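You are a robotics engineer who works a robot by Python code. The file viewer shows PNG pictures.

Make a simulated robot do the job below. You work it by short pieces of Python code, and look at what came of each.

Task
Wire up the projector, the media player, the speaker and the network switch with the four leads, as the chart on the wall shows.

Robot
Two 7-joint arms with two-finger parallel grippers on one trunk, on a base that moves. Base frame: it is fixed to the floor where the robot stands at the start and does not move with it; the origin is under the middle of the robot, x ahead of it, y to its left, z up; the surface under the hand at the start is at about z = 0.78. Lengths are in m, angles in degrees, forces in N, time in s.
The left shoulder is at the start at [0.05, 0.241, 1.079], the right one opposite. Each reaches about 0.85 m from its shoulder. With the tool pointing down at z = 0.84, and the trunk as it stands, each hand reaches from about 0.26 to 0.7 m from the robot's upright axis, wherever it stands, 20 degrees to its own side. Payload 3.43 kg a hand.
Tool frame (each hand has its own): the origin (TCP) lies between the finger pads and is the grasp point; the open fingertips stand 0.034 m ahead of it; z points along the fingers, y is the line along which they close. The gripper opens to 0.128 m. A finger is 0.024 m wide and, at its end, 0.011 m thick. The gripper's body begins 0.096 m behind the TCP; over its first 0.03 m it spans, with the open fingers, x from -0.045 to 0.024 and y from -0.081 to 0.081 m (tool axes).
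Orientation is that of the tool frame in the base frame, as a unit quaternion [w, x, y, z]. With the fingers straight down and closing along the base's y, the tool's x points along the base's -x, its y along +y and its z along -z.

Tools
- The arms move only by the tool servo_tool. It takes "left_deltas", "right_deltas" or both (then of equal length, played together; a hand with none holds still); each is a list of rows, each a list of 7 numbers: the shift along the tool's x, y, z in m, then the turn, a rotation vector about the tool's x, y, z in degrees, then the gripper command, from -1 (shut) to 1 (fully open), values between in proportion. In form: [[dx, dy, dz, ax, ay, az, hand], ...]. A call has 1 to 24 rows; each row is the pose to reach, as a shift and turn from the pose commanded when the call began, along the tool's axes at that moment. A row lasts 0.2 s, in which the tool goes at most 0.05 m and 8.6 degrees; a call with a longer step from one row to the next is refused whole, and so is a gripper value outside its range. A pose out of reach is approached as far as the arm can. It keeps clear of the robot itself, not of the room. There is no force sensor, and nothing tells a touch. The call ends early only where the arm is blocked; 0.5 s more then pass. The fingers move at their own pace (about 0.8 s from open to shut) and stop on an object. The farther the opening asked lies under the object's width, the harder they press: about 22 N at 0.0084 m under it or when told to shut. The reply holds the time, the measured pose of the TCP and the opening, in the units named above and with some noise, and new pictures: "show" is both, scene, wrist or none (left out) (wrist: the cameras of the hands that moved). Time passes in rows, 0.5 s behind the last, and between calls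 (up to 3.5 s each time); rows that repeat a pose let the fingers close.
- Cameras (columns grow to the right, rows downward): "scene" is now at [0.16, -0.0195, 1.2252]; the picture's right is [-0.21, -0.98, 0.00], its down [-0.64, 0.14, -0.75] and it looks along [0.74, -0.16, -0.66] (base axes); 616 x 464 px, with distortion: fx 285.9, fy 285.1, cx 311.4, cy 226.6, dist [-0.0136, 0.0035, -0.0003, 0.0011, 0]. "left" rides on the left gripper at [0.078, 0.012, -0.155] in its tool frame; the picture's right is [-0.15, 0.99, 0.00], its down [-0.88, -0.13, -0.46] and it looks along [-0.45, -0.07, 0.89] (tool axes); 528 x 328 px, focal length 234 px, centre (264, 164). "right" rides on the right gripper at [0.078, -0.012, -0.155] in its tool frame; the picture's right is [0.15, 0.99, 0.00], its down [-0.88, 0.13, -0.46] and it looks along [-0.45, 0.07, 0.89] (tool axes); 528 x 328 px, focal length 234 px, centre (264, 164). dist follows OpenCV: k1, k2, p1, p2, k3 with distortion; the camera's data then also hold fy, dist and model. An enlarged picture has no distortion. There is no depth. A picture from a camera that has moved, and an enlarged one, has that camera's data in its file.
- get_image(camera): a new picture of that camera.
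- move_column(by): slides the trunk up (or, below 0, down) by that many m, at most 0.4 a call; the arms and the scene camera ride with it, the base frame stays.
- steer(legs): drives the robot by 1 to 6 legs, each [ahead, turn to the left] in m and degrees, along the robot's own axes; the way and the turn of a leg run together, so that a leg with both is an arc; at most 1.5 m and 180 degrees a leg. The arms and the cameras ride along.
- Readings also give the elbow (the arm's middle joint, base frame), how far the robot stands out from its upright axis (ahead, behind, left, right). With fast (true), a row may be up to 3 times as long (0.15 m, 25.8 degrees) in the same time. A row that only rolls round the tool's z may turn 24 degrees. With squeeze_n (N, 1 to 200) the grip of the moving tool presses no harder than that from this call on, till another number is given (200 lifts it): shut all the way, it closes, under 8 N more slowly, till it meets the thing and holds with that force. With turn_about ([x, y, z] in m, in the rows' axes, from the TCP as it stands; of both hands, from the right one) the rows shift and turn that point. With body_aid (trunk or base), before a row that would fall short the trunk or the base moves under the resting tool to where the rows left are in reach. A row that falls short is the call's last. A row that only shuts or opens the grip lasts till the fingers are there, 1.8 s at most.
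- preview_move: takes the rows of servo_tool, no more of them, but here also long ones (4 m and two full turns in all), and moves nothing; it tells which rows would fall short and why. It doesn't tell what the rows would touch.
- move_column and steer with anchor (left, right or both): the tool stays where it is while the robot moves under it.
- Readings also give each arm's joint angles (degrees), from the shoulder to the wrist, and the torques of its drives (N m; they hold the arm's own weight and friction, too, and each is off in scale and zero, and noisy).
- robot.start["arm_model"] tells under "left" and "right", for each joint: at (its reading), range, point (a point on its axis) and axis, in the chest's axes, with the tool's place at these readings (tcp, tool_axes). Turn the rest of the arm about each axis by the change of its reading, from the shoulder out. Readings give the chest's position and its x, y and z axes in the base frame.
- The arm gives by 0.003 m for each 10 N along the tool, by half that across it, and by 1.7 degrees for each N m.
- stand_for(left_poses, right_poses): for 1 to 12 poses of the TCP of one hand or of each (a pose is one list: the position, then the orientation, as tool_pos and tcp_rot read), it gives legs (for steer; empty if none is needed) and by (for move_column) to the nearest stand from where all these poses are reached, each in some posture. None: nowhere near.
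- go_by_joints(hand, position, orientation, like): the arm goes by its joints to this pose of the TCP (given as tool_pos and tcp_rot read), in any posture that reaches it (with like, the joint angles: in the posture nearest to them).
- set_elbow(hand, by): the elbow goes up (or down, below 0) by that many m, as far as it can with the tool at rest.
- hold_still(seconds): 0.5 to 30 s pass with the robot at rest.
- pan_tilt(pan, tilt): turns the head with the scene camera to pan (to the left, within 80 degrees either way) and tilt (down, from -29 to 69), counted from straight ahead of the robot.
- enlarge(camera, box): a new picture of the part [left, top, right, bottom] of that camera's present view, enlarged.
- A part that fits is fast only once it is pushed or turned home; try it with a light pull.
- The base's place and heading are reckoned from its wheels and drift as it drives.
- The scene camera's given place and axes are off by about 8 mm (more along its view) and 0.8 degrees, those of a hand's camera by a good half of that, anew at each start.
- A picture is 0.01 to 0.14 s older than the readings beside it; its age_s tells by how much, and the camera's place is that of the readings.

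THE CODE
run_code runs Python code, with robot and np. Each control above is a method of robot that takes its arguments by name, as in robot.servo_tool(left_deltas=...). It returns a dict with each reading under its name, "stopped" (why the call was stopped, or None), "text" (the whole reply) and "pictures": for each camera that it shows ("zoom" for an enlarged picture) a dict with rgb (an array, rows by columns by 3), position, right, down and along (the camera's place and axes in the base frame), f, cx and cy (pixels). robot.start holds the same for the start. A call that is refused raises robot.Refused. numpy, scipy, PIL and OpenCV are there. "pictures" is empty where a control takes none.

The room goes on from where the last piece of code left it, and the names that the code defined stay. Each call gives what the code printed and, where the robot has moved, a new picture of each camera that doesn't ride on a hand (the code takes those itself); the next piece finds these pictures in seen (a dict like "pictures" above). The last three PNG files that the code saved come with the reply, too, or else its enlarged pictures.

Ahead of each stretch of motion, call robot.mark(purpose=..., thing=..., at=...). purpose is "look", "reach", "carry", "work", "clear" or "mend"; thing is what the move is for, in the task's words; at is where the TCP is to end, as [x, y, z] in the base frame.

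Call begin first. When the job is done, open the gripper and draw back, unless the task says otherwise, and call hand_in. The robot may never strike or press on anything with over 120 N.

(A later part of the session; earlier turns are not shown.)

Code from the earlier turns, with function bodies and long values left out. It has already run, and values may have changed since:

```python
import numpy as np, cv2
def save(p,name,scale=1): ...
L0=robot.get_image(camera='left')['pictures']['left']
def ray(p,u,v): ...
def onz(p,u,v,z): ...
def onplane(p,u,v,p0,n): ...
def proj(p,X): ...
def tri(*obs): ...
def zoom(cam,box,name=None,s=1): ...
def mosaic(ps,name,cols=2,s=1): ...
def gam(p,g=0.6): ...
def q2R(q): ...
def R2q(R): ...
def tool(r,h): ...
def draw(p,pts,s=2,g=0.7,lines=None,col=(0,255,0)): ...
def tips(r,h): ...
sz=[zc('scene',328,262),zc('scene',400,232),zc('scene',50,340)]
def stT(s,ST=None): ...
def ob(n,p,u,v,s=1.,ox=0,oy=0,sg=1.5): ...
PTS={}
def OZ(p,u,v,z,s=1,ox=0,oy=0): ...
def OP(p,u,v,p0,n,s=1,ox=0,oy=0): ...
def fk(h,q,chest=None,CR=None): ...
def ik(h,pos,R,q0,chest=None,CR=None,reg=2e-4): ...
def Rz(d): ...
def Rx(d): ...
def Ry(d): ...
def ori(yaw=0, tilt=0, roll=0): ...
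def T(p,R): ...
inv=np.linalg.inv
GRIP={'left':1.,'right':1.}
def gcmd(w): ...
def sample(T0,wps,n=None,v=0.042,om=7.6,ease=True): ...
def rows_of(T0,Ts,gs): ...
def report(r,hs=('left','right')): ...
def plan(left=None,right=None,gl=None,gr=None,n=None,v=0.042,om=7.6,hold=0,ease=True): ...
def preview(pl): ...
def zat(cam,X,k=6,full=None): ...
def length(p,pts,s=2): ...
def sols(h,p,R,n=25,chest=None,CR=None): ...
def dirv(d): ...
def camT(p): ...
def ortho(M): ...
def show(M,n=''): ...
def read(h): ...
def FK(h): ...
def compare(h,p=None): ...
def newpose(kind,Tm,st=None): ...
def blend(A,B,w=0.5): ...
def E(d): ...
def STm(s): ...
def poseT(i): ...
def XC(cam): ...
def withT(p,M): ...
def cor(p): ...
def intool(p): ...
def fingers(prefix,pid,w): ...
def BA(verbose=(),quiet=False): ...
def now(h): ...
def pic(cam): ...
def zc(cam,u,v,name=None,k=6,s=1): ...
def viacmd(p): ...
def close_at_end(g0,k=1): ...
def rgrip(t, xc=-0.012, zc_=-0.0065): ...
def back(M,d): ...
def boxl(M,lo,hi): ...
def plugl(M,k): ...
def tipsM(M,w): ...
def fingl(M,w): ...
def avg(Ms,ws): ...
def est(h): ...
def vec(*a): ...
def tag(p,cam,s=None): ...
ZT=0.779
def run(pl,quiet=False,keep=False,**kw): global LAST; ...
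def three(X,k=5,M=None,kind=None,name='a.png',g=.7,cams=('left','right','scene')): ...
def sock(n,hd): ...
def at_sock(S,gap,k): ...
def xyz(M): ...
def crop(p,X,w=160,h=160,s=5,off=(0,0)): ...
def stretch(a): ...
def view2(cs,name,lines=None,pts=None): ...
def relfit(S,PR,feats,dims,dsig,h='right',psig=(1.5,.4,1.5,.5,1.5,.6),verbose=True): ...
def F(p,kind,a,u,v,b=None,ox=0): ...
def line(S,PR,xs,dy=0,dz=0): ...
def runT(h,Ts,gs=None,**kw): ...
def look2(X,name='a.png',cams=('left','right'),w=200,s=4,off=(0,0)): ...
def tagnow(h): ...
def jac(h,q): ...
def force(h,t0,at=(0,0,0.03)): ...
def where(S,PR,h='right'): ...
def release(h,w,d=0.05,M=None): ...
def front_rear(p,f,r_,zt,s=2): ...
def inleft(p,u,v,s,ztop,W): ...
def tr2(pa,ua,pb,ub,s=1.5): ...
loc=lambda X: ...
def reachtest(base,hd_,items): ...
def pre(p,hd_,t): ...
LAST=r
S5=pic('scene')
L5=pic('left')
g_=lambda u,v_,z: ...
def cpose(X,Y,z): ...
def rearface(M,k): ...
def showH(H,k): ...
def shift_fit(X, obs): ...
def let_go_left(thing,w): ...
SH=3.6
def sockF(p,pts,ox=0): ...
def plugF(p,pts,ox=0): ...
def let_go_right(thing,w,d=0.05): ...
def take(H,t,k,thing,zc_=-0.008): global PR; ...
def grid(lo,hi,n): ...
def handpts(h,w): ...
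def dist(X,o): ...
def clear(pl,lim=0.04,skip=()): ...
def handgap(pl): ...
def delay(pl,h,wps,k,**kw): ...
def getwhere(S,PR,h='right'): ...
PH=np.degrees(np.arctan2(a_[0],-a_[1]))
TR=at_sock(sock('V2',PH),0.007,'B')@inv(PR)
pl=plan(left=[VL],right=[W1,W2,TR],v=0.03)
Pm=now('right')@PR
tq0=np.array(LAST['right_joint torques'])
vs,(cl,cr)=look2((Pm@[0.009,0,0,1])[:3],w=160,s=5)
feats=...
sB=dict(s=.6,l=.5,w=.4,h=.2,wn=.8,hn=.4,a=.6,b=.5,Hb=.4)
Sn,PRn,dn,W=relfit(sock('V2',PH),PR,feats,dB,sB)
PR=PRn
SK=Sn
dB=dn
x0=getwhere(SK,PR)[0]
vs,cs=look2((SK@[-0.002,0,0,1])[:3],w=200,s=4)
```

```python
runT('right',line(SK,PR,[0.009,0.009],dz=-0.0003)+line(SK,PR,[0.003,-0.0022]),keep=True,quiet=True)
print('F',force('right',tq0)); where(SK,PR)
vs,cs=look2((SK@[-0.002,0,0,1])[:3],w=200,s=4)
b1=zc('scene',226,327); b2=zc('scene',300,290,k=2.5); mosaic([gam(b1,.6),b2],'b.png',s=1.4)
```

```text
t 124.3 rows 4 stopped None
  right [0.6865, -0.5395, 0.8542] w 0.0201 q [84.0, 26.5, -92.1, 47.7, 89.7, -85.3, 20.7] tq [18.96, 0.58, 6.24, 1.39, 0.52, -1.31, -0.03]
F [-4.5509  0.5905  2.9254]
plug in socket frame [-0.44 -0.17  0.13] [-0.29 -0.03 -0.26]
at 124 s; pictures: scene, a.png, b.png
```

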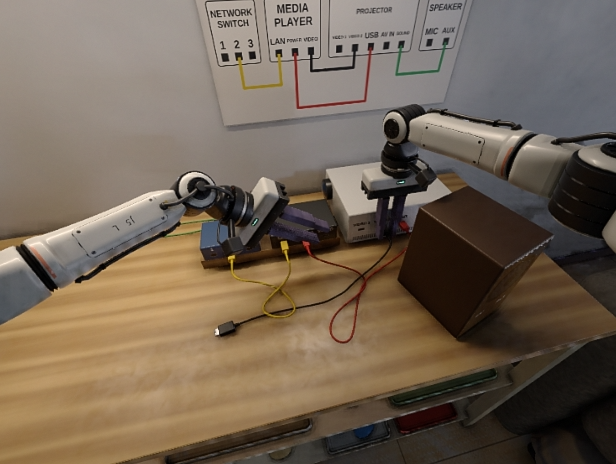

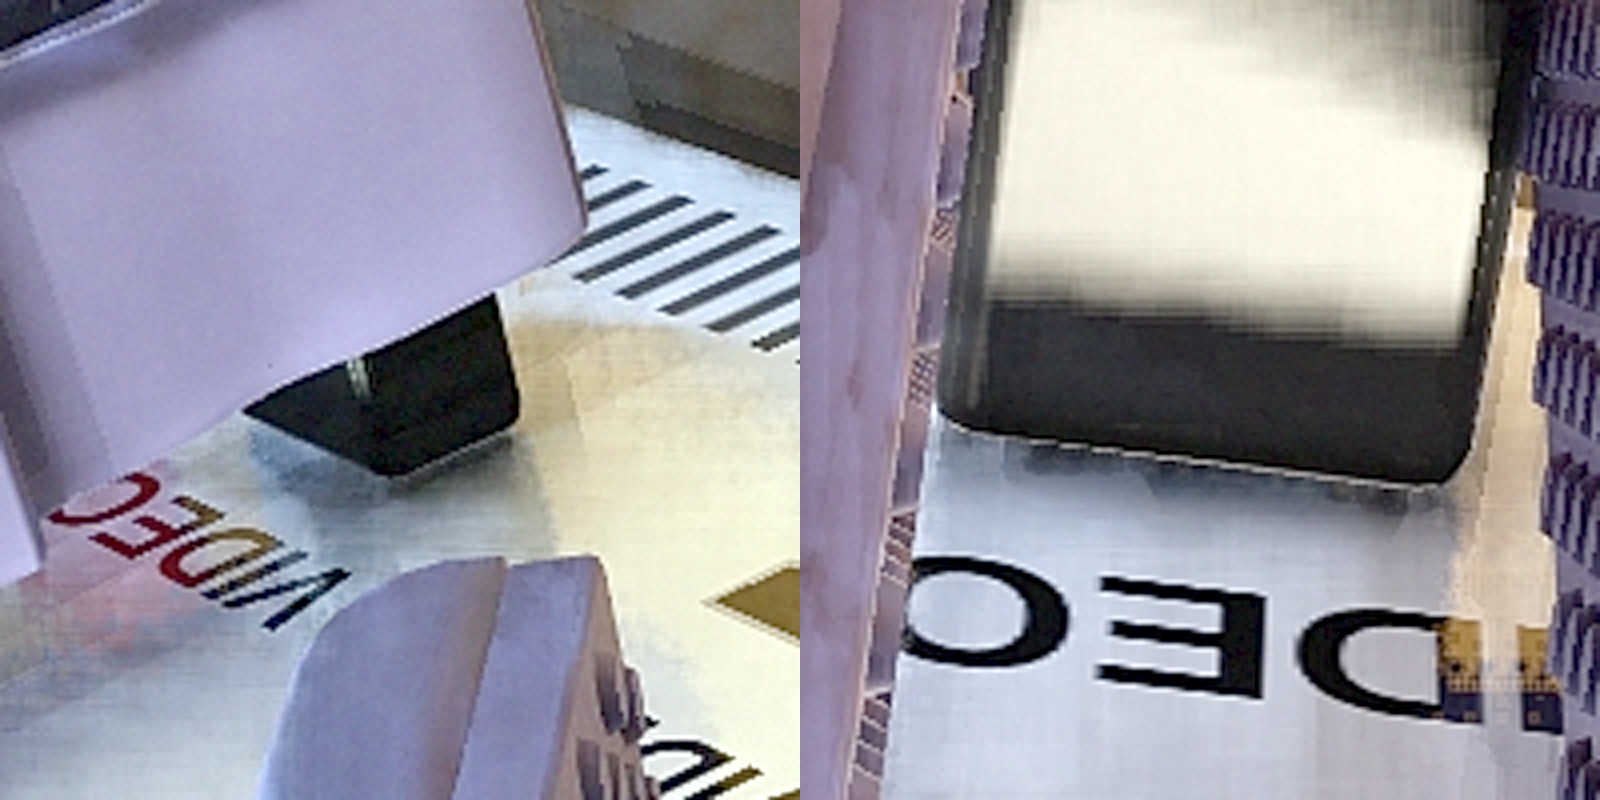

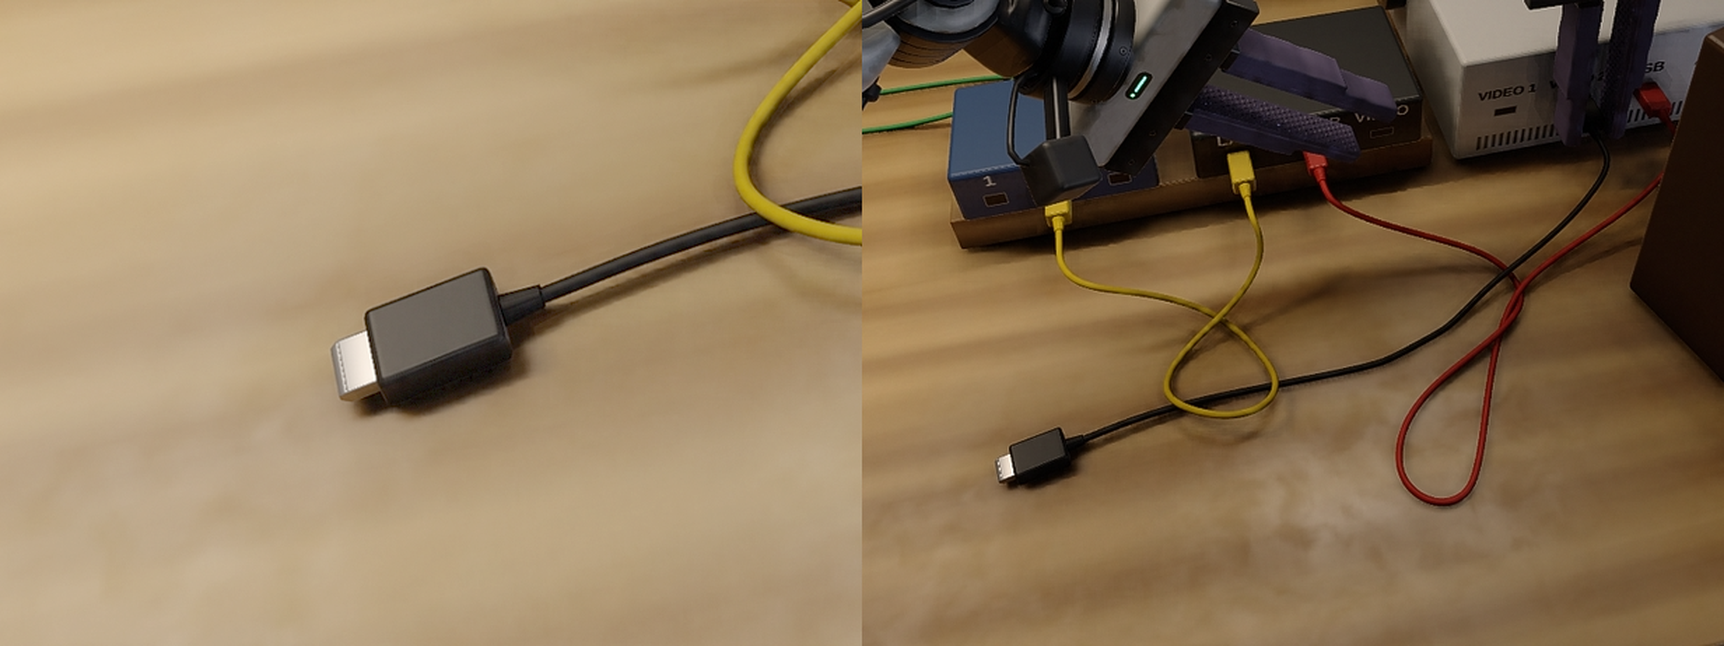

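```python
zt=ZT+0.0115
Bf_=OZ(b1,372,348,zt,1.4); Br_=OZ(b1,498,302,zt,1.4); hB=np.degrees(np.arctan2(*(Bf_-Br_)[1::-1])); print(Bf_,Br_,hB)
let_go_right('black lead in projector VIDEO 2',0.031)
P0=T([Bf_[0],Bf_[1],ZT+0.006],Rz(hB)); Gp=rgrip(5,-0.009,-0.0025); G=P0@Gp; print(G[:3,3])
HR=G.copy(); HR[2,3]+=0.045
VL=T([0.665,-0.04,0.905],ori(0,8,-57)); ml=blend(now('left'),VL,0.5); ml[:3,3]+=[-0.01,0,0.01]
W1=T([0.635,-0.44,0.93],ori(22,0)); W2=T([0.55,-0.27,0.92],ori(72,3))
pl=plan(left=[ml,VL],right=[W1,W2,HR],gr=gcmd(0.036),om=8.2); 
n=len(pl['left'][0]); Tl,_=sample(now('left'),[ml,VL],9); Tl=Tl+[Tl[-1]]*(n-9); pl['left']=(Tl,pl['left'][1],rows_of(now('left'),Tl,pl['left'][1]))
clear(pl); handgap(pl); preview(pl)
cam=VL@XC('left'); t_=inv(VL)@np.r_[PTS['VIDEO']-[0.008,0,0],1]; c0=XC('left')[:3,3]; print('ray at tips',c0+(t_[:3]-c0)*(0.034-c0[2])/(t_[2]-c0[2]))
```

```text
[ 0.525  -0.1442  0.7905] [ 0.5318 -0.1729  0.7905] 103.29585375308915
t 126.4 rows 4 stopped None
  right [0.6872, -0.5401, 0.9059] w 0.0311 q [88.3, 26.7, -90.1, 47.9, 90.1, -90.9, 20.6] tq [18.26, -0.65, 5.74, 0.3, -0.01, -0.28, -0.09]
[ 0.5305 -0.1675  0.8153]
left clear: {('tip', 'player'): (35, 1), ('tip', 'switch'): (20, 8), ('finger', 'switch'): (33, 7)} q [  49.   30.  -19.   57.  -90.   90. -170.]
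right clear: {('tip', 'proj'): (17, 1), ('finger', 'proj'): (29, 1)} q [ 83.  -4. -92.  68.  86. -81. -29.]
hand gap [117, 119, 121, 130, 146, 166, 188, 212, 212, 186, 162, 142, 114, 102]
14 rows: left hand would fall short: row 8, 9, 10, 11, 12, 13, 14 (row 8: joint 7 at its end (1 is at the shoulder); short by 0.004 m and 0.0 degrees; another posture of the arm reaches the last pose; with body_aid the robot looks for a place from which the rows are in reach)
ray at tips [ 0.0519 -0.0422  0.034 ]
at 126 s; pictures: scene
```

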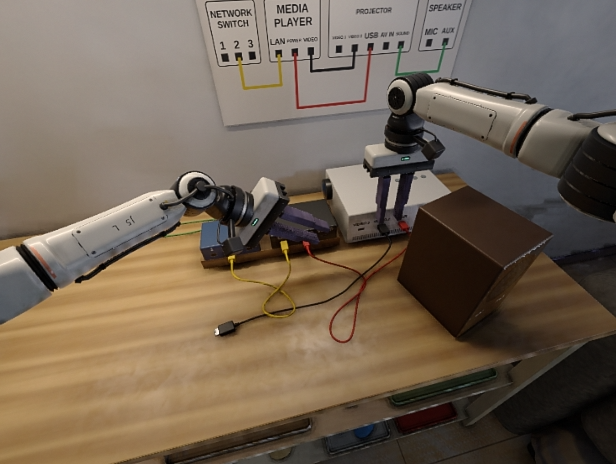

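```python
VL=T([0.66,-0.05,0.91],ori(0,14,-57)@Rz(-25)); ml=blend(now('left'),VL,0.5); ml[:3,3]+=[-0.01,0,0.01]
pl=plan(left=[ml,VL],right=[W1,W2,HR],gr=gcmd(0.036),om=8.2)
n=len(pl['left'][0]); Tl,_=sample(now('left'),[ml,VL],9); Tl=Tl+[Tl[-1]]*(n-9); pl['left']=(Tl,pl['left'][1],rows_of(now('left'),Tl,pl['left'][1]))
clear(pl); handgap(pl)
def viewinfo(VL,X,h='left'):
    cam=VL@XC(h); d_=X-cam[:3,3]; t_=inv(VL)@np.r_[X,1]; c0=XC(h)[:3,3]; hit=c0+(t_[:3]-c0)*(0.034-c0[2])/(t_[2]-c0[2])
    print('cam',cam[:3,3],'dist %.2f az %.0f el %.0f'%(np.linalg.norm(d_),np.degrees(np.arctan2(-d_[1],d_[0])),np.degrees(np.arcsin(-d_[2]/np.linalg.norm(d_)))),'ray at tips',hit.round(3),'px',proj(withT(L0,cam),X).round(0))
viewinfo(VL,PTS['VIDEO']-[0.008,0,0])
rp=robot.preview_move(**{h+'_deltas':x[2] for h,x in pl.items()}); print(rp['text'])
if 'every row is in reach' in rp['text']:
    robot.mark(purpose='reach',thing='black lead, second plug',at=xyz(G))
    run(pl); print(LAST['right_elbow'])
    rc=zat('right',(Bf_+Br_)/2,k=5); sf=zat('scene',(now('right')@[0,0,0.05,1])[:3])
    save(draw(cor(rc),[Bf_,Br_],2,g=.55),'a.png'); save(draw(cor(sf),tipsM(now('right'),0.036)+[Bf_,Br_],1.6,g=.55),'b.png')
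```

```text
left clear: {('tip', 'player'): (35, 1), ('tip', 'switch'): (28, 8)} q [  67.   49.  -73.   65.  -46.   61. -154.]
right clear: {('tip', 'proj'): (17, 1), ('finger', 'proj'): (29, 1)} q [ 83.  -4. -92.  68.  86. -81. -29.]
hand gap [116, 116, 117, 125, 142, 162, 185, 205, 204, 182, 160, 138, 111, 101]
cam [0.5498 0.0505 1.003 ] dist 0.50 az 71 el 21 ray at tips [ 0.081 -0.028  0.034] px [210.  47.]
every row is in reach
t 129.6 rows 14 stopped None
  left [0.6554, -0.0555, 0.9111] w 0.027 q [67.5, 48.4, -74.4, 64.0, -44.6, 61.5, -155.0] tq [14.5, 3.71, 8.1, 1.02, 0.85, -0.1, 0.05]
  read-cmd(tool) [-0.9967 -1.1743 -0.7121] [0.1714 0.1532 0.0717]
  fk-cmd(tool)   [-1.7853 -0.4718 -0.3396] [ 0.1289  0.1362 -0.0098]
  right [0.5236, -0.1753, 0.8604] w 0.0362 q [83.6, -3.7, -93.3, 68.4, 87.4, -80.8, -29.0] tq [16.48, -0.46, 7.41, 1.03, -0.12, -0.01, 0.01]
  read-cmd(tool) [ 1.2132  1.6662 -0.1817] [-0.0032  0.1864  0.064 ]
  fk-cmd(tool)   [0.4323 0.8675 0.2564] [ 0.0271  0.2417 -0.0233]
[0.4291, -0.4755, 1.1239]
at 130 s; pictures: scene, a.png, b.png
```

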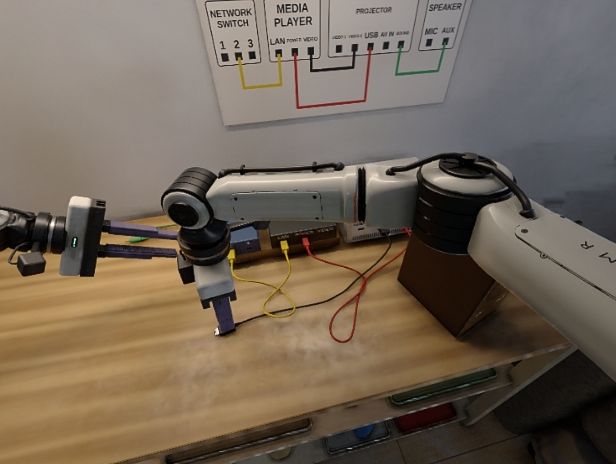

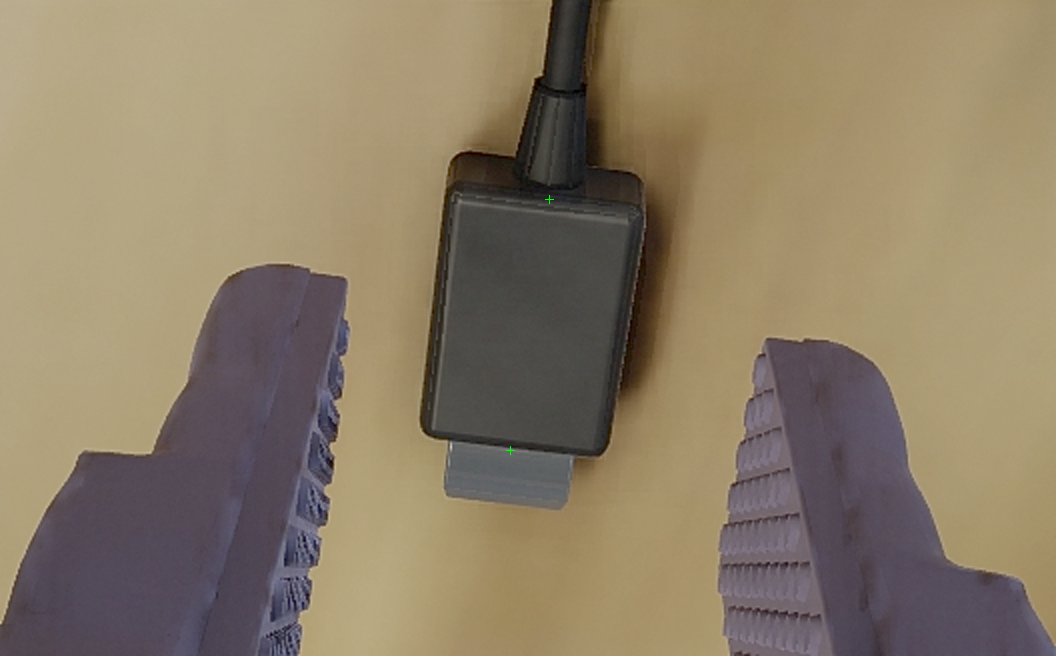

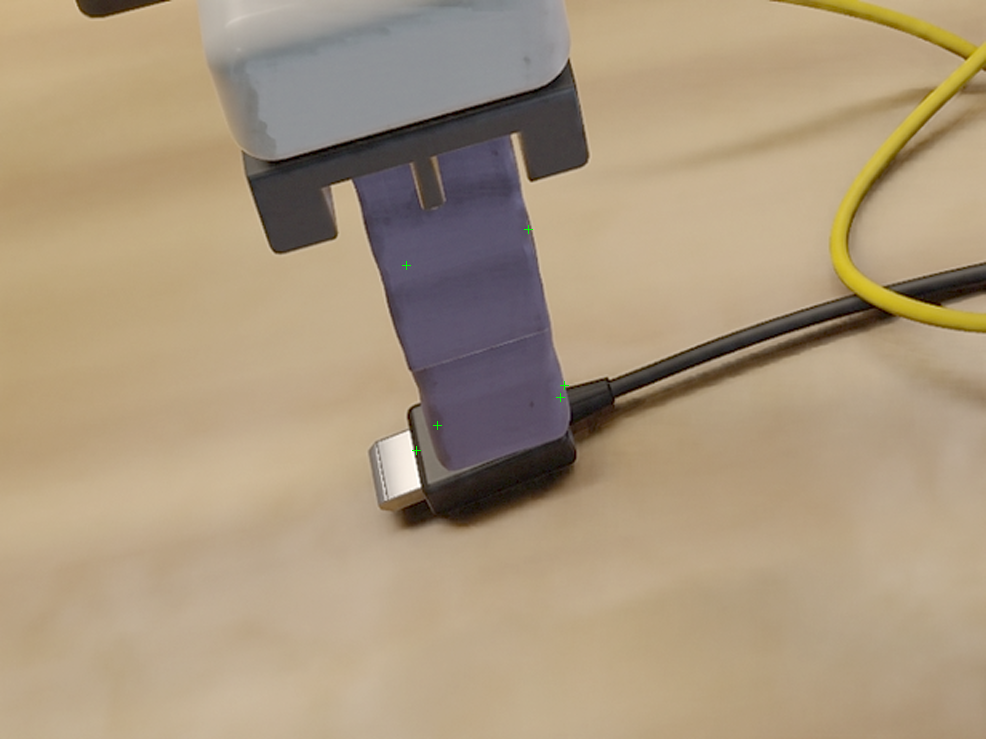

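```python
fr,hd=front_rear(rc,(513,448),(547,193),ZT+0.0115)
P0=T([fr[0],fr[1],ZT+0.006],Rz(hd)); G=P0@Gp
robot.mark(purpose='reach',thing='black lead, second plug',at=xyz(G))
G1=G.copy(); G1[2,3]+=0.02
run(plan(right=[G1,G],v=0.025,hold=2,gr=close_at_end(GRIP['right'])))
assert 0.018<LAST['right_grip_width']<0.022
PR=inv(now('right'))@P0; PR[1,3]=0
v0=zat('right',P0[:3,3]-dirv(hd)*0.008); save(draw(cor(v0),None,2,g=.5,lines=plugl(now('right')@PR,'B')),'a.png')
TR=at_sock(sock('VIDEO',SH),0.007,'B')@inv(PR)
Ws=[T([0.515,-0.182,0.826],ori(hd-3,5)),T([0.478,-0.225,0.85],ori(84,5)),T([0.52,-0.315,0.905],ori(45,5)),T([0.62,-0.388,0.885],ori(10,5)),TR]
pl=plan(right=Ws,v=0.03,om=7); clear(pl,skip=[('tip','table'),('finger','table')]); preview(pl)
```

```text
[ 0.5248 -0.1446  0.7905] [ 0.5321 -0.1734  0.7905] len 0.029709918872855557 head 104.40409121797053
t 131.2 rows 5 stopped None
  right [0.526, -0.1722, 0.8153] w 0.0201 q [78.8, -4.7, -95.1, 64.8, 84.5, -77.1, -32.3] tq [16.02, -1.25, 7.09, 1.47, 0.02, -0.08, -0.06]
  read-cmd(tool) [-1.4796 -1.3043  0.1543] [-0.0617 -0.3198 -0.0623]
  fk-cmd(tool)   [-0.0516 -0.3951  1.123 ] [-0.0748 -0.2808 -0.0774]
right clear: {('tip', 'player'): (21, 17), ('finger', 'proj'): (38, 17), ('finger', 'player'): (22, 17)} q [ 83.  20. -91.  65.  82. -81.  44.]
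17 rows: every row is in reach
at 131 s; pictures: scene, a.png
```

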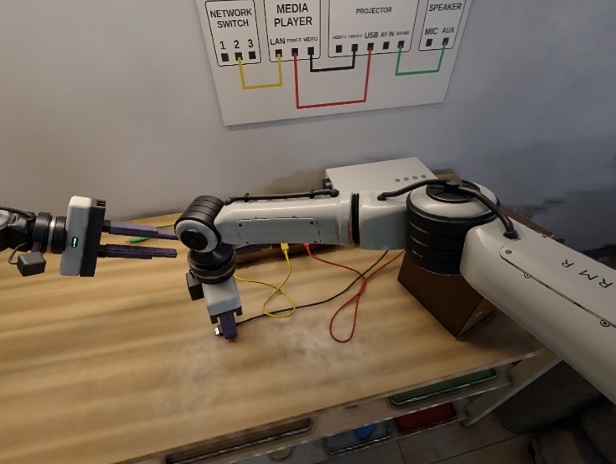

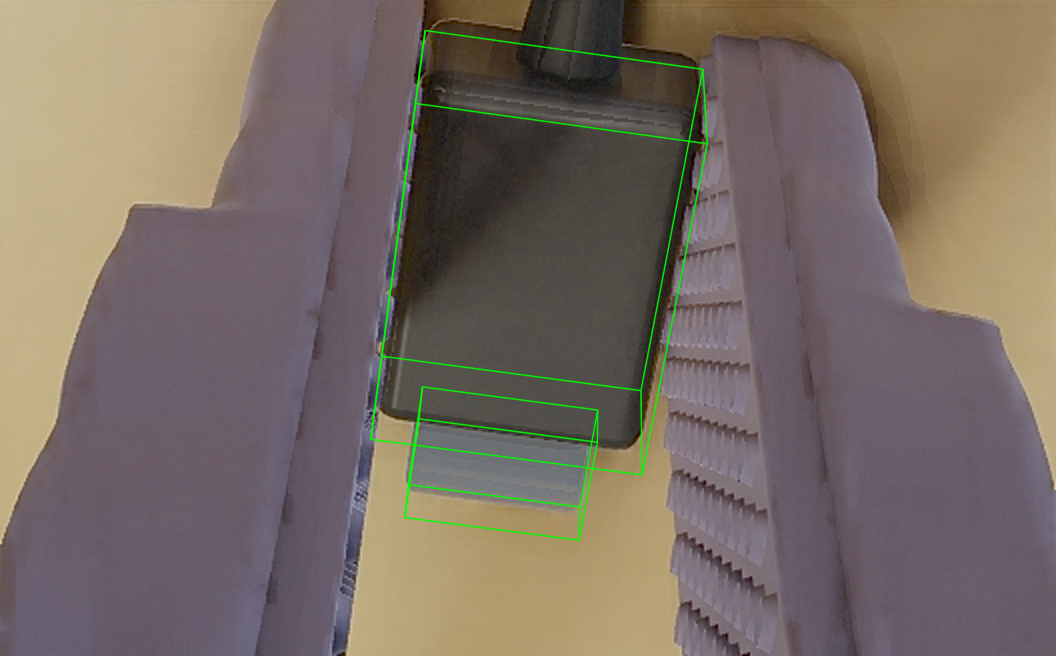

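```python
PR=PR@T([-0.0012,0,-0.0005],np.eye(3))
TR=at_sock(sock('VIDEO',SH),0.007,'B')@inv(PR); Ws[-1]=TR
robot.mark(purpose='carry',thing='black lead to media player VIDEO',at=xyz(TR))
run(plan(right=Ws,v=0.03,om=7)); print(LAST['right_elbow'])
Pm=now('right')@PR; tq0=np.array(LAST['right_joint torques']); Xm=(Pm@[0.009,0,0,1])[:3]
vs={c:zat(c,Xm) for c in ('left','right')}; cl=crop(vs['left'],Xm,100,100,8); cr=crop(vs['right'],Xm,160,160,5); view2([cl,cr],'a.png')
mosaic([gam(vs['left']),gam(vs['right'])],'b.png',s=1.5)
```

```text
t 135.1 rows 17 stopped None
  right [0.664, -0.3975, 0.8576] w 0.0202 q [83.3, 20.1, -91.0, 65.0, 81.7, -80.6, 44.3] tq [18.07, 0.38, 6.71, 0.85, -0.24, 0.0, -0.01]
  read-cmd(tool) [-0.03   -0.0125  0.246 ] [ 0.2407 -0.2692  0.1849]
  fk-cmd(tool)   [ 0.8567 -0.5653 -0.4961] [ 0.3009 -0.2145  0.1547]
[0.4244, -0.6027, 1.1256]
at 135 s; pictures: scene, a.png, b.png
```

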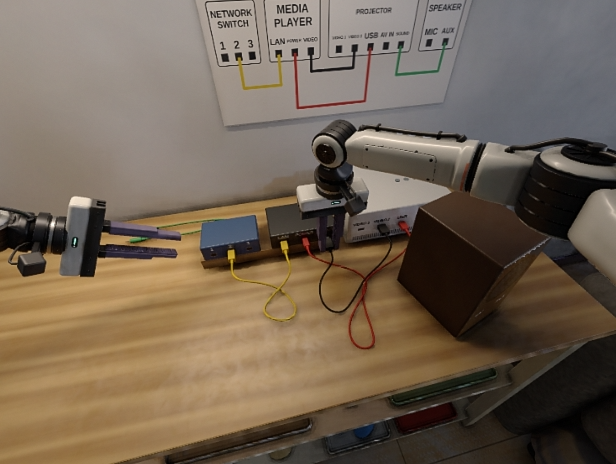

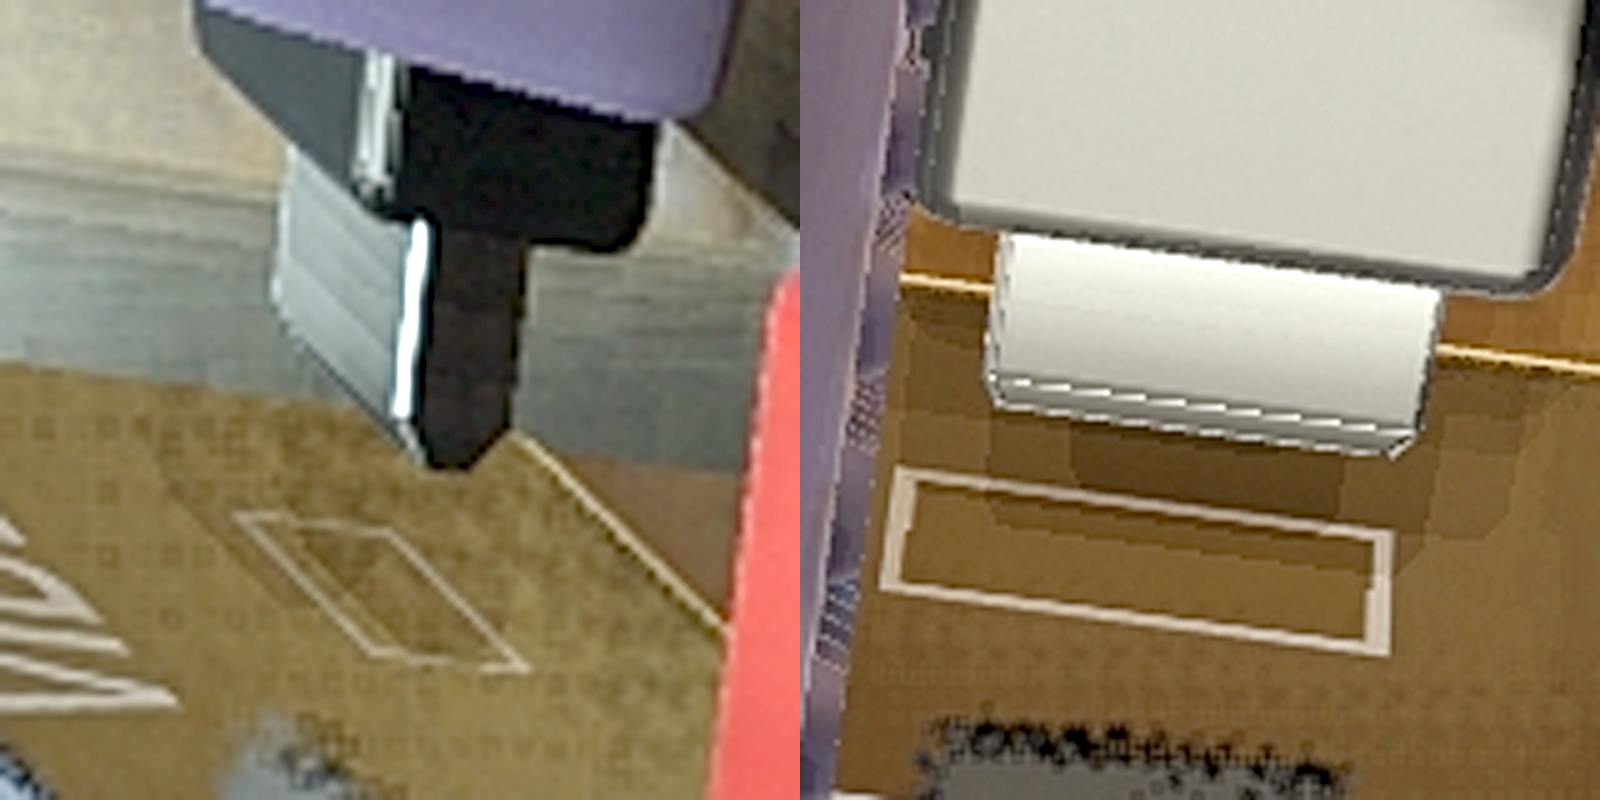

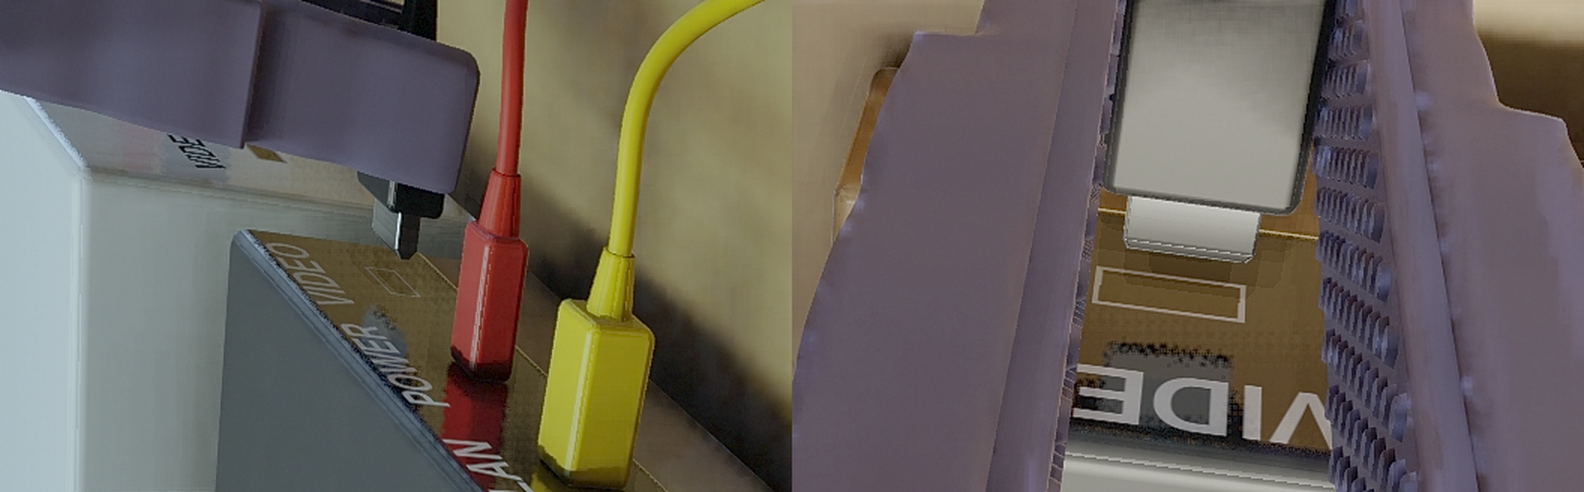

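```python
feats=sockF(cl,dict(tr=(229,510),tl=(372,659),bl=(535,674),br=(390,528)))+sockF(cr,dict(br=(896,463),bl=(1395,532),tl=(1391,658),tr=(879,588)),800)
feats+=plugF(cl,dict(e_tr=(287,160),s_tr=(272,300),e_tl=(421,228),s_tl=(402,417),e_bl=(528,250),s_bl=(508,432),n_tl=(428,467),n_bl=(470,470),B_1=(290,142)))
feats+=plugF(cr,dict(s_tr=(984,375),s_tl=(1422,432),e_tr=(998,236),e_tl=(1444,295),n_tr=(1000,406),n_tl=(1394,458),B_1=(1020,232),B_2=(1460,292)),800)
dV=dict(dB); dV.update(a=0.0165,b=0.007); sV={k:.15 for k in dV}; sV.update(a=.5,b=.5)
Sn,PRn,dn,W=relfit(sock('VIDEO',SH),PR,feats,dV,sV)
PR=PRn; SK=Sn
robot.mark(purpose='work',thing='black lead into media player VIDEO',at=xyz(line(SK,PR,[0])[0]))
runT('right',line(SK,PR,[-0.014,-0.0115,-0.0095,-0.007,-0.0045]),keep=True)
print('F',force('right',tq0)); where(SK,PR)
def look2b(X,wl=100,wr=200):
    vs={c:zat(c,X) for c in ('left','right')}; cl=crop(vs['left'],X,wl,wl,800//wl); cr=crop(vs['right'],X,wr,wr,800//wr); view2([cl,cr],'a.png'); return vs,(cl,cr)
vs,cs=look2b((SK@[-0.002,0,0,1])[:3])
```

```text
res [-0.3 -0.2 -0.3 -0.4  0.4  0.3  0.3  0.2 -0.   0.5 -0.  -0.   0.  -0.4  0.1  0.1  0.4  0.5 -0.4 -0.1 -0.4 -0.1  0.6  0.4 -0.1 -1.   0.1 -0.6  0.5
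 -0.  -0.1  0.4 -0.4  0.1  1.1  0.2  0.1 -0.3 -0.7 -0.8 -0.5  0.2]
{'s': np.float64(7.63), 'l': np.float64(9.55), 'w': np.float64(13.91), 'h': np.float64(4.48), 'wn': np.float64(12.56), 'hn': np.float64(1.82), 'a': np.float64(16.62), 'b': np.float64(6.8), 'Hb': np.float64(10.92)}
PR change [-0.33 -0.06  0.43  0.02 -0.1   0.21] S change [-0.64 -0.99 -0.09  0.02  0.02 -0.15]
shoulder in socket frame [-8.62  0.97  0.91 -0.24 -0.3   0.26] +- [0.14 0.11 0.17 0.48 0.81 0.53]
t 136.5 rows 5 stopped None
  right [0.6738, -0.3965, 0.8578] w 0.0202 q [83.0, 18.0, -90.3, 59.8, 82.5, -80.9, 41.1] tq [19.37, -0.15, 8.02, 0.33, -0.86, 1.26, -0.05]
  read-cmd(tool) [ 1.4418  1.6903 -0.6464] [-0.0345  0.5246 -0.3223]
  fk-cmd(tool)   [ 2.3407  0.2795 -0.2259] [-0.0821  0.4163 -0.1525]
F [5.0269 1.6924 0.1112]
plug in socket frame [-6.87  0.74 -0.03] [0.05 0.44 0.2 ]
at 136 s; pictures: scene, a.png
```

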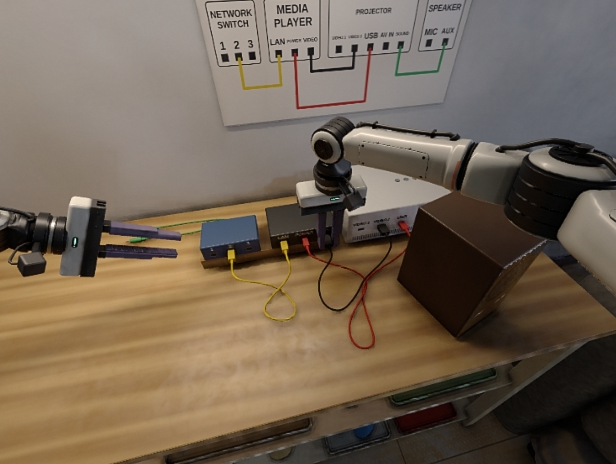

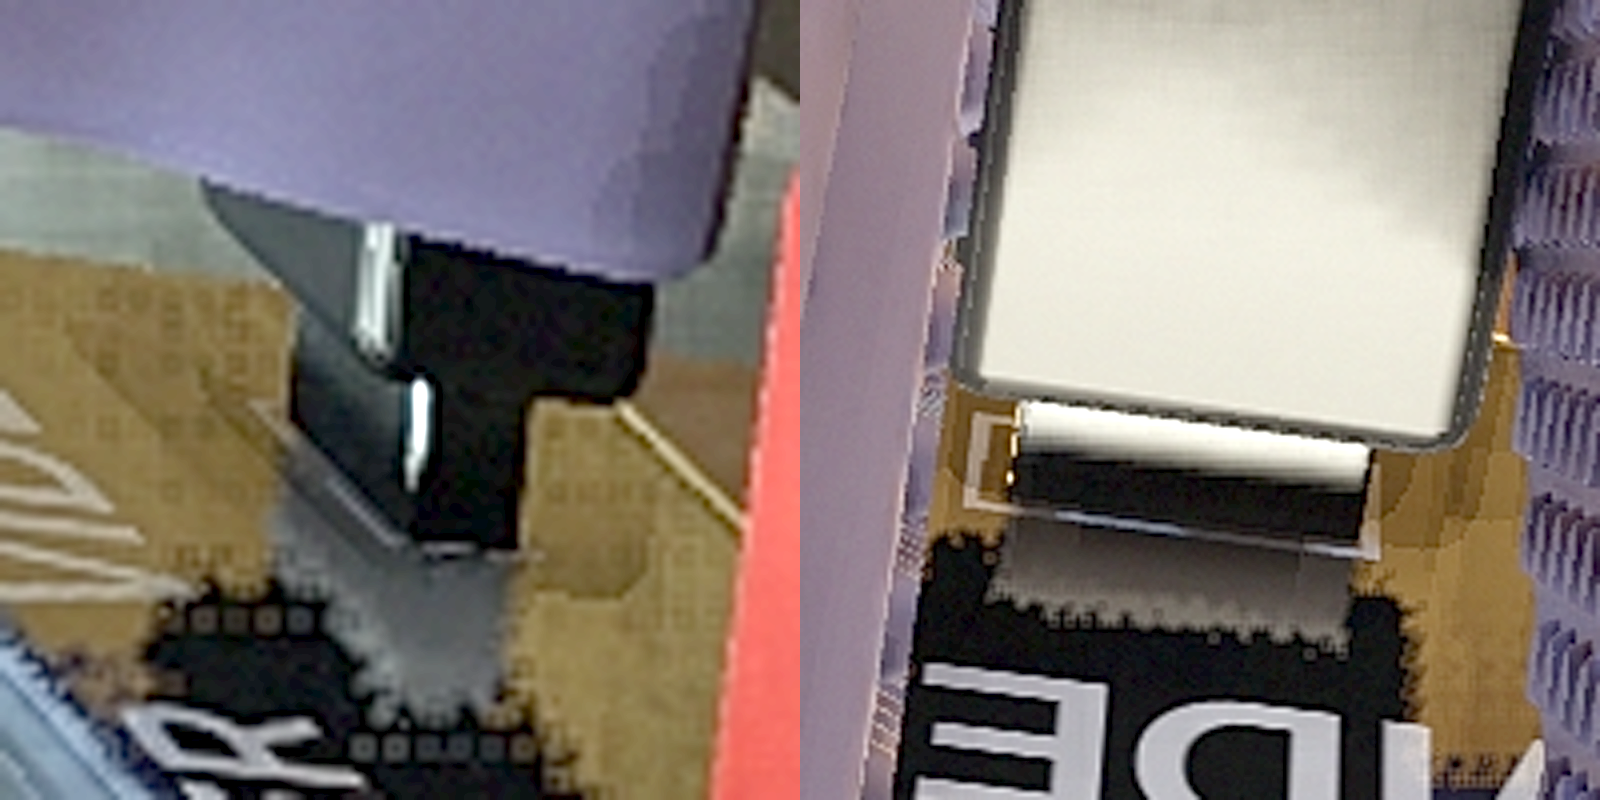

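```python
SK=SK@T([0,-0.0006,0],np.eye(3))
runT('right',line(SK,PR,[-0.0025,0.0005,0.0035,0.006,0.008],dz=-0.0003),keep=True)
print('F',force('right',tq0)); where(SK,PR)
vs,cs=look2b((SK@[-0.002,0,0,1])[:3])
```

```text
t 137.6 rows 5 stopped None
  right [0.6813, -0.3958, 0.856] w 0.0202 q [82.9, 15.9, -89.9, 55.2, 83.2, -81.5, 38.2] tq [22.31, 0.42, 7.9, -1.56, -2.34, 3.03, -0.08]
  read-cmd(tool) [6.5286 2.5166 0.4001] [-0.0461  1.0966 -0.2069]
  fk-cmd(tool)   [ 8.1329  2.1359 -1.1077] [-0.108   1.2129 -0.4207]
F [13.9383  1.7059 -1.2741]
plug in socket frame [-0.38  2.43 -0.71] [0.06 1.18 0.37]
at 138 s; pictures: scene, a.png
```

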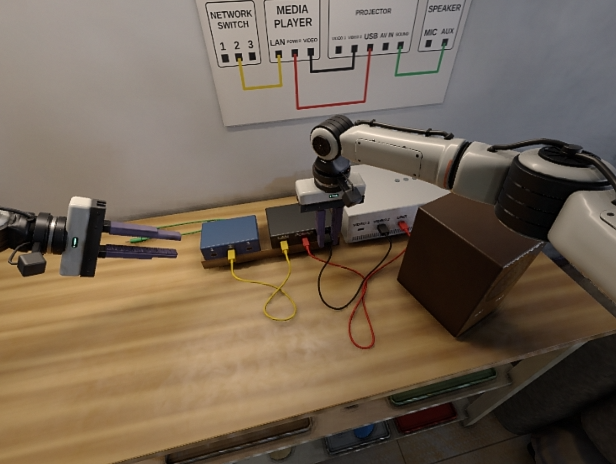

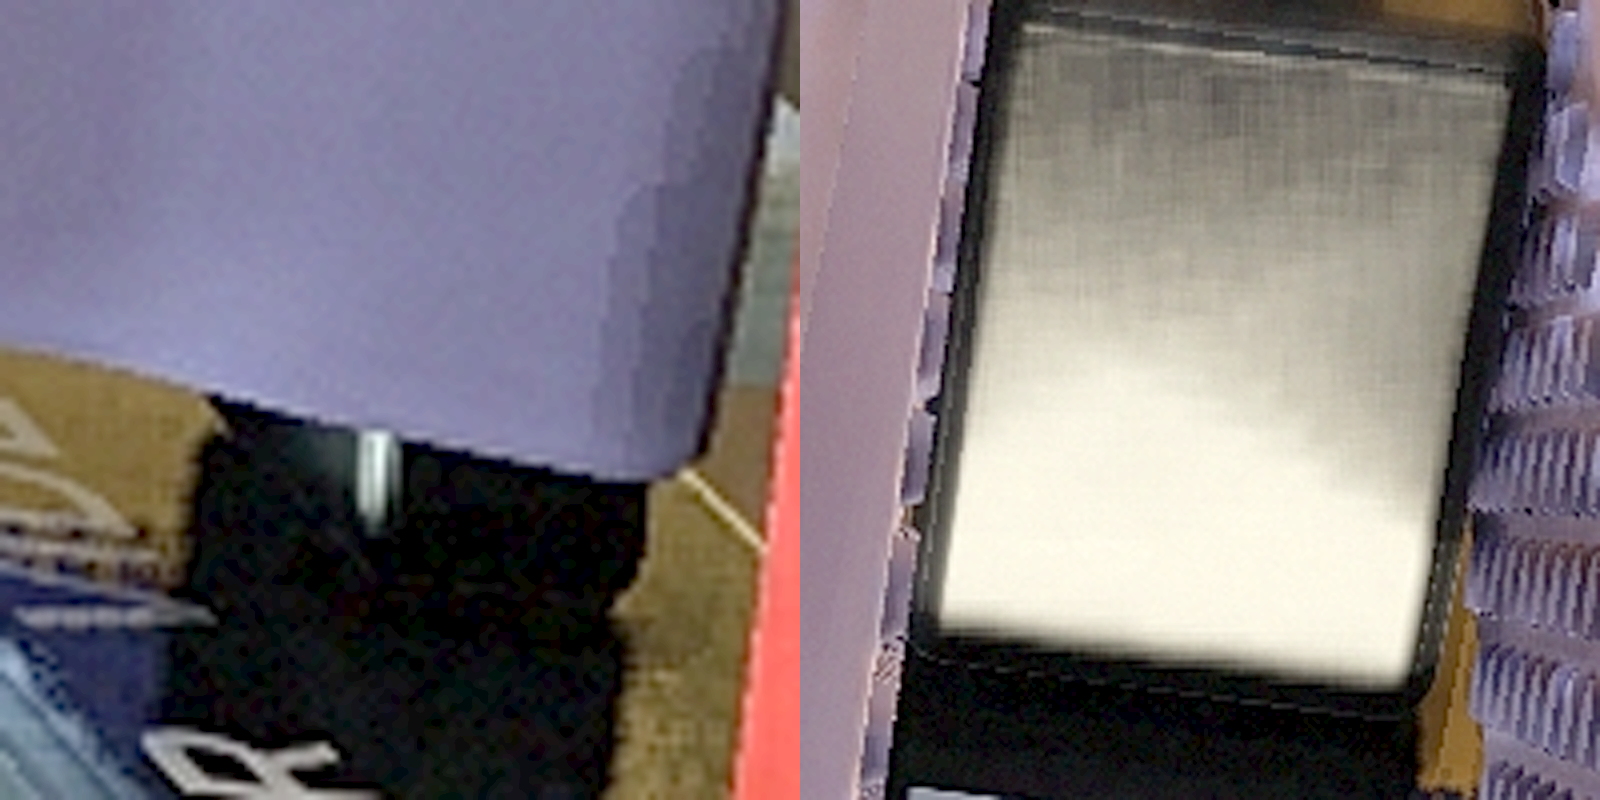

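```python
runT('right',line(SK,PR,[0.0098,0.0098],dz=-0.0003)+line(SK,PR,[0.003,-0.0028],dy=0.0003),keep=True,quiet=True)
print('F',force('right',tq0)); where(SK,PR)
vs,cs=look2b((SK@[-0.002,0,0,1])[:3])
g1=zc('scene',165,230,k=4); save(g1,'b.png',1.5)
```

```text
t 138.7 rows 4 stopped None
  right [0.6804, -0.3977, 0.8564] w 0.0202 q [82.8, 18.0, -89.8, 59.5, 81.7, -80.3, 40.7] tq [16.96, 0.28, 6.29, 1.58, 0.54, -1.32, 0.05]
F [-5.8158 -1.3544  1.6656]
plug in socket frame [-0.22  0.94 -0.34] [ 0.21 -0.47  0.34]
at 139 s; pictures: scene, a.png, b.png
```

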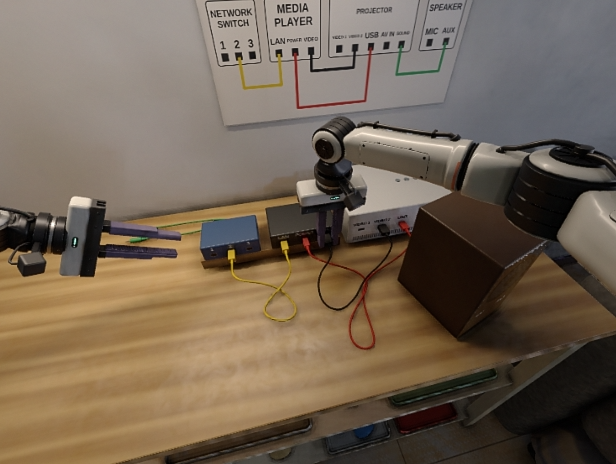

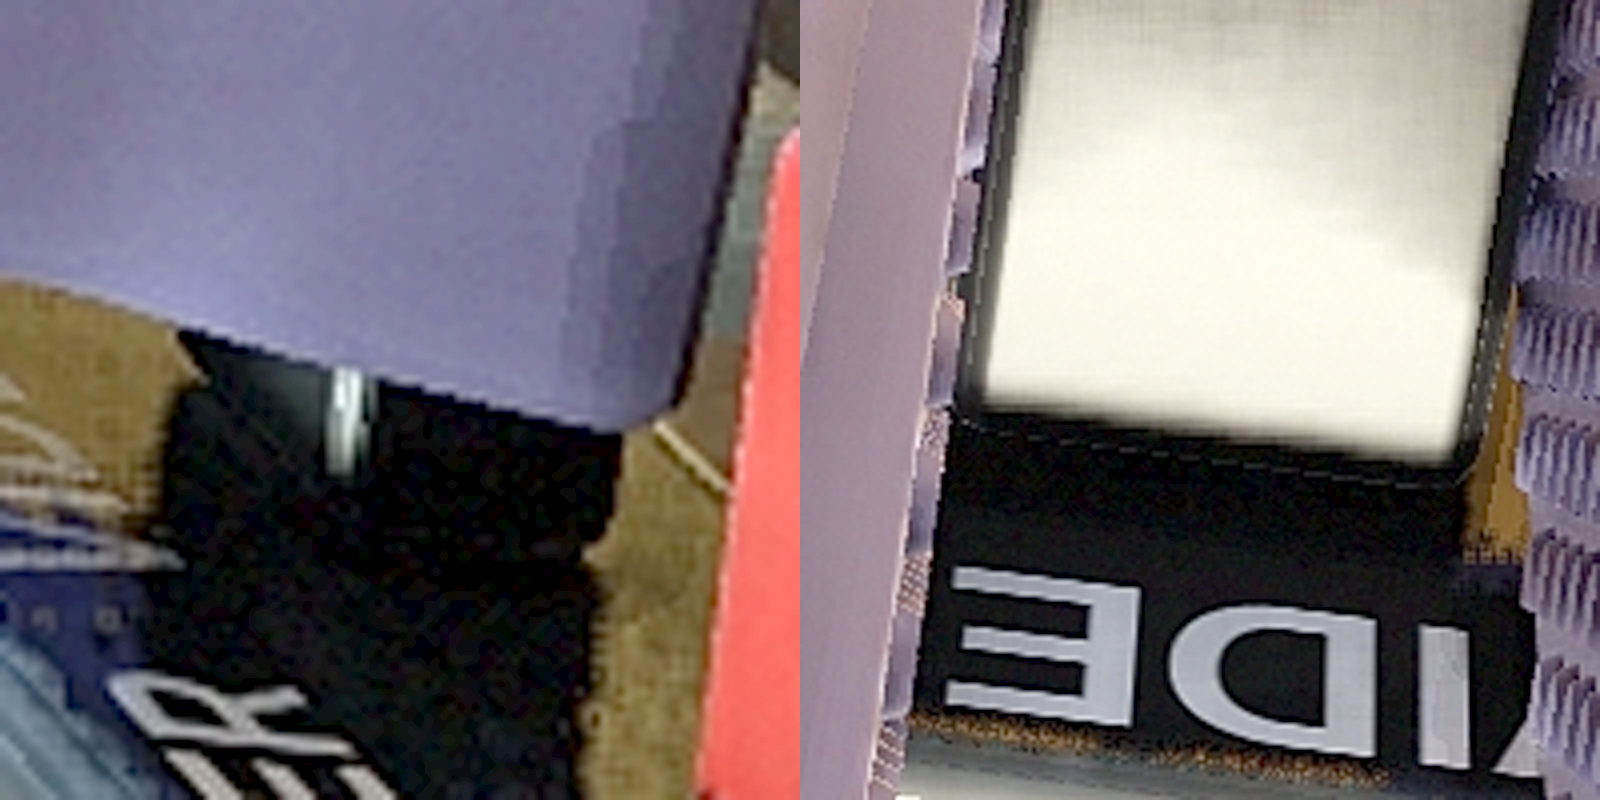

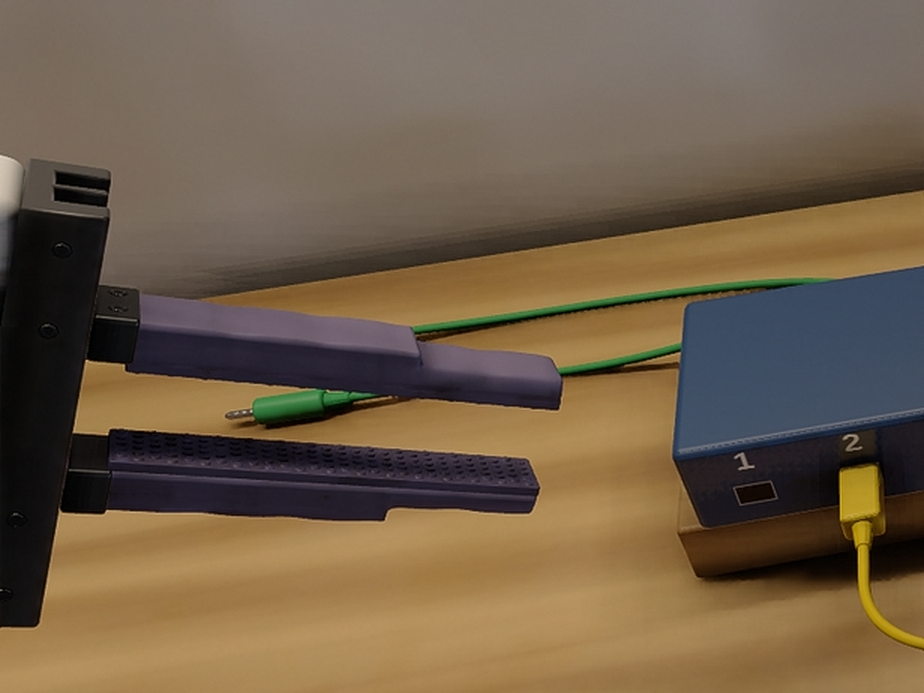

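```python
let_go_right('black lead in media player VIDEO',0.031)
pts=[(328,311),(300,298),(265,278),(235,260),(215,253)]; pts2=[(160,236),(162,246),(185,268),(230,293),(280,315),(315,329)]
X1=np.array([OZ(L5,u,v_,ZT+.002,1.6) for u,v_ in pts]); X2=np.array([OZ(L5,u,v_,ZT+.002,1.6) for u,v_ in pts2]); print(X1,X2,sep='\n')
ob('Gn',sz[2],554,840,1.25,0,578); ob('Gn',g1,289,407,1.5); ob('Gn',S5,273,481,2,sg=.7)
BA(['Gn'],quiet=True)
Gn_f=OZ(g1,256,411,ZT+.0055,1.5); Gn_r=OZ(g1,324,403,ZT+.0055,1.5); print(Gn_f,Gn_r,OZ(g1,226,415,ZT+.0055,1.5))
print('wall',OZ(g1,300,287,ZT,1.5),OZ(g1,800,210,ZT,1.5),OZ(g1,500,225,ZT,1.5))
base=(STm(1)@np.r_[LAST['robot x, y, heading'][:2],0,1])[:2]; print(base,LAST['robot x, y, heading'])
def about(a): return T([*base,0],np.eye(3))@T([0,0,0],Rz(a))@T([-base[0],-base[1],0],np.eye(3))
TLt=about(47)@T([0.755,0.05,0.95],ori(94,6)); TRt=T([0.50,-0.36,1.10],ori(0,10))
ml=blend(now('left'),TLt,0.4); ml[2,3]=0.96
pl=plan(left=[ml,TLt],right=[T([0.64,-0.385,1.0],ori(3,6)),TRt],gl=gcmd(0.026),gr=gcmd(0.026),om=8.2); clear(pl); preview(pl); print(TLt[:3,3])
```

```text
t 140.2 rows 4 stopped None
  right [0.6759, -0.3983, 0.9069] w 0.031 q [88.3, 18.7, -89.9, 61.3, 85.5, -85.1, 41.8] tq [18.58, -0.27, 7.41, 0.72, -0.03, -0.16, -0.01]
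[[ 0.8266  0.0773  0.781 ]
 [ 0.8294  0.0342  0.781 ]
 [ 0.8273 -0.02    0.781 ]
 [ 0.8244 -0.0645  0.781 ]
 [ 0.8296 -0.0903  0.781 ]]
[[ 0.8466 -0.1578  0.781 ]
 [ 0.8594 -0.1513  0.781 ]
 [ 0.8745 -0.1155  0.781 ]
 [ 0.8778 -0.0504  0.781 ]
 [ 0.8724  0.0234  0.781 ]
 [ 0.866   0.0768  0.781 ]]
Gn [0.8192 0.0915 0.7852] [3.  1.  2.3] s0.3 s0.7 s0.4
[0.8203 0.1063 0.7845] [0.8202 0.0778 0.7845] [0.8201 0.1187 0.7845]
wall [0.9119 0.1152 0.779 ] [ 0.9286 -0.1193  0.779 ] [0.9437 0.0287 0.779 ]
[ 0.0734 -0.2826] [0.068, -0.2895, 2.3]
left clear: {} q [ 70. 102. -71.  75. -91.  93. -68.]
right clear: {('tip', 'proj'): (34, 1), ('tip', 'player'): (26, 1)} q [ 108.   29.  -79.  105.  101. -103.   80.]
16 rows: every row is in reach
[0.295  0.4427 0.95  ]
at 140 s; pictures: scene
```

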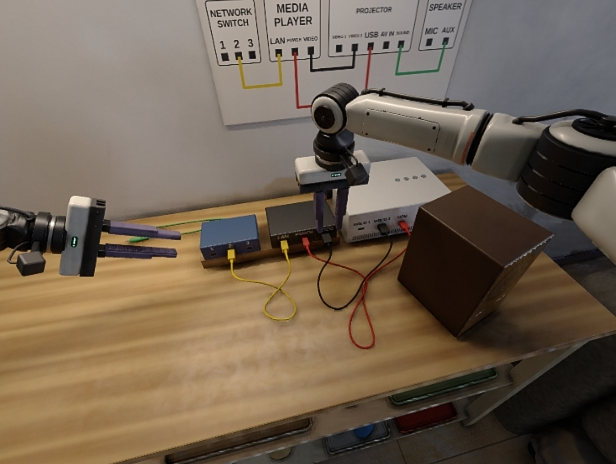

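```python
import inspect
print(pl.keys() if isinstance(pl,dict) else type(pl))
print(xyz(now('left')), xyz(now('right')))
p=pic('scene'); save(p['rgb'],'s.png') if False else None
```

```text
dict_keys(['left', 'right'])
[0.6612386127796148, -0.0494485974142491, 0.9103068378133927] [0.6809868747762424, -0.39212356326254055, 0.906971273590478]
at 140 s; pictures: none, as the robot has not moved
```

```python
p=pic('scene'); save(gam(p,0.8),'s.png',2)
for h in pl: print(h,len(pl[h][0]) if isinstance(pl[h],tuple) else type(pl[h]))
```

```text
left 16
right 16
at 140 s; pictures: s.png
```

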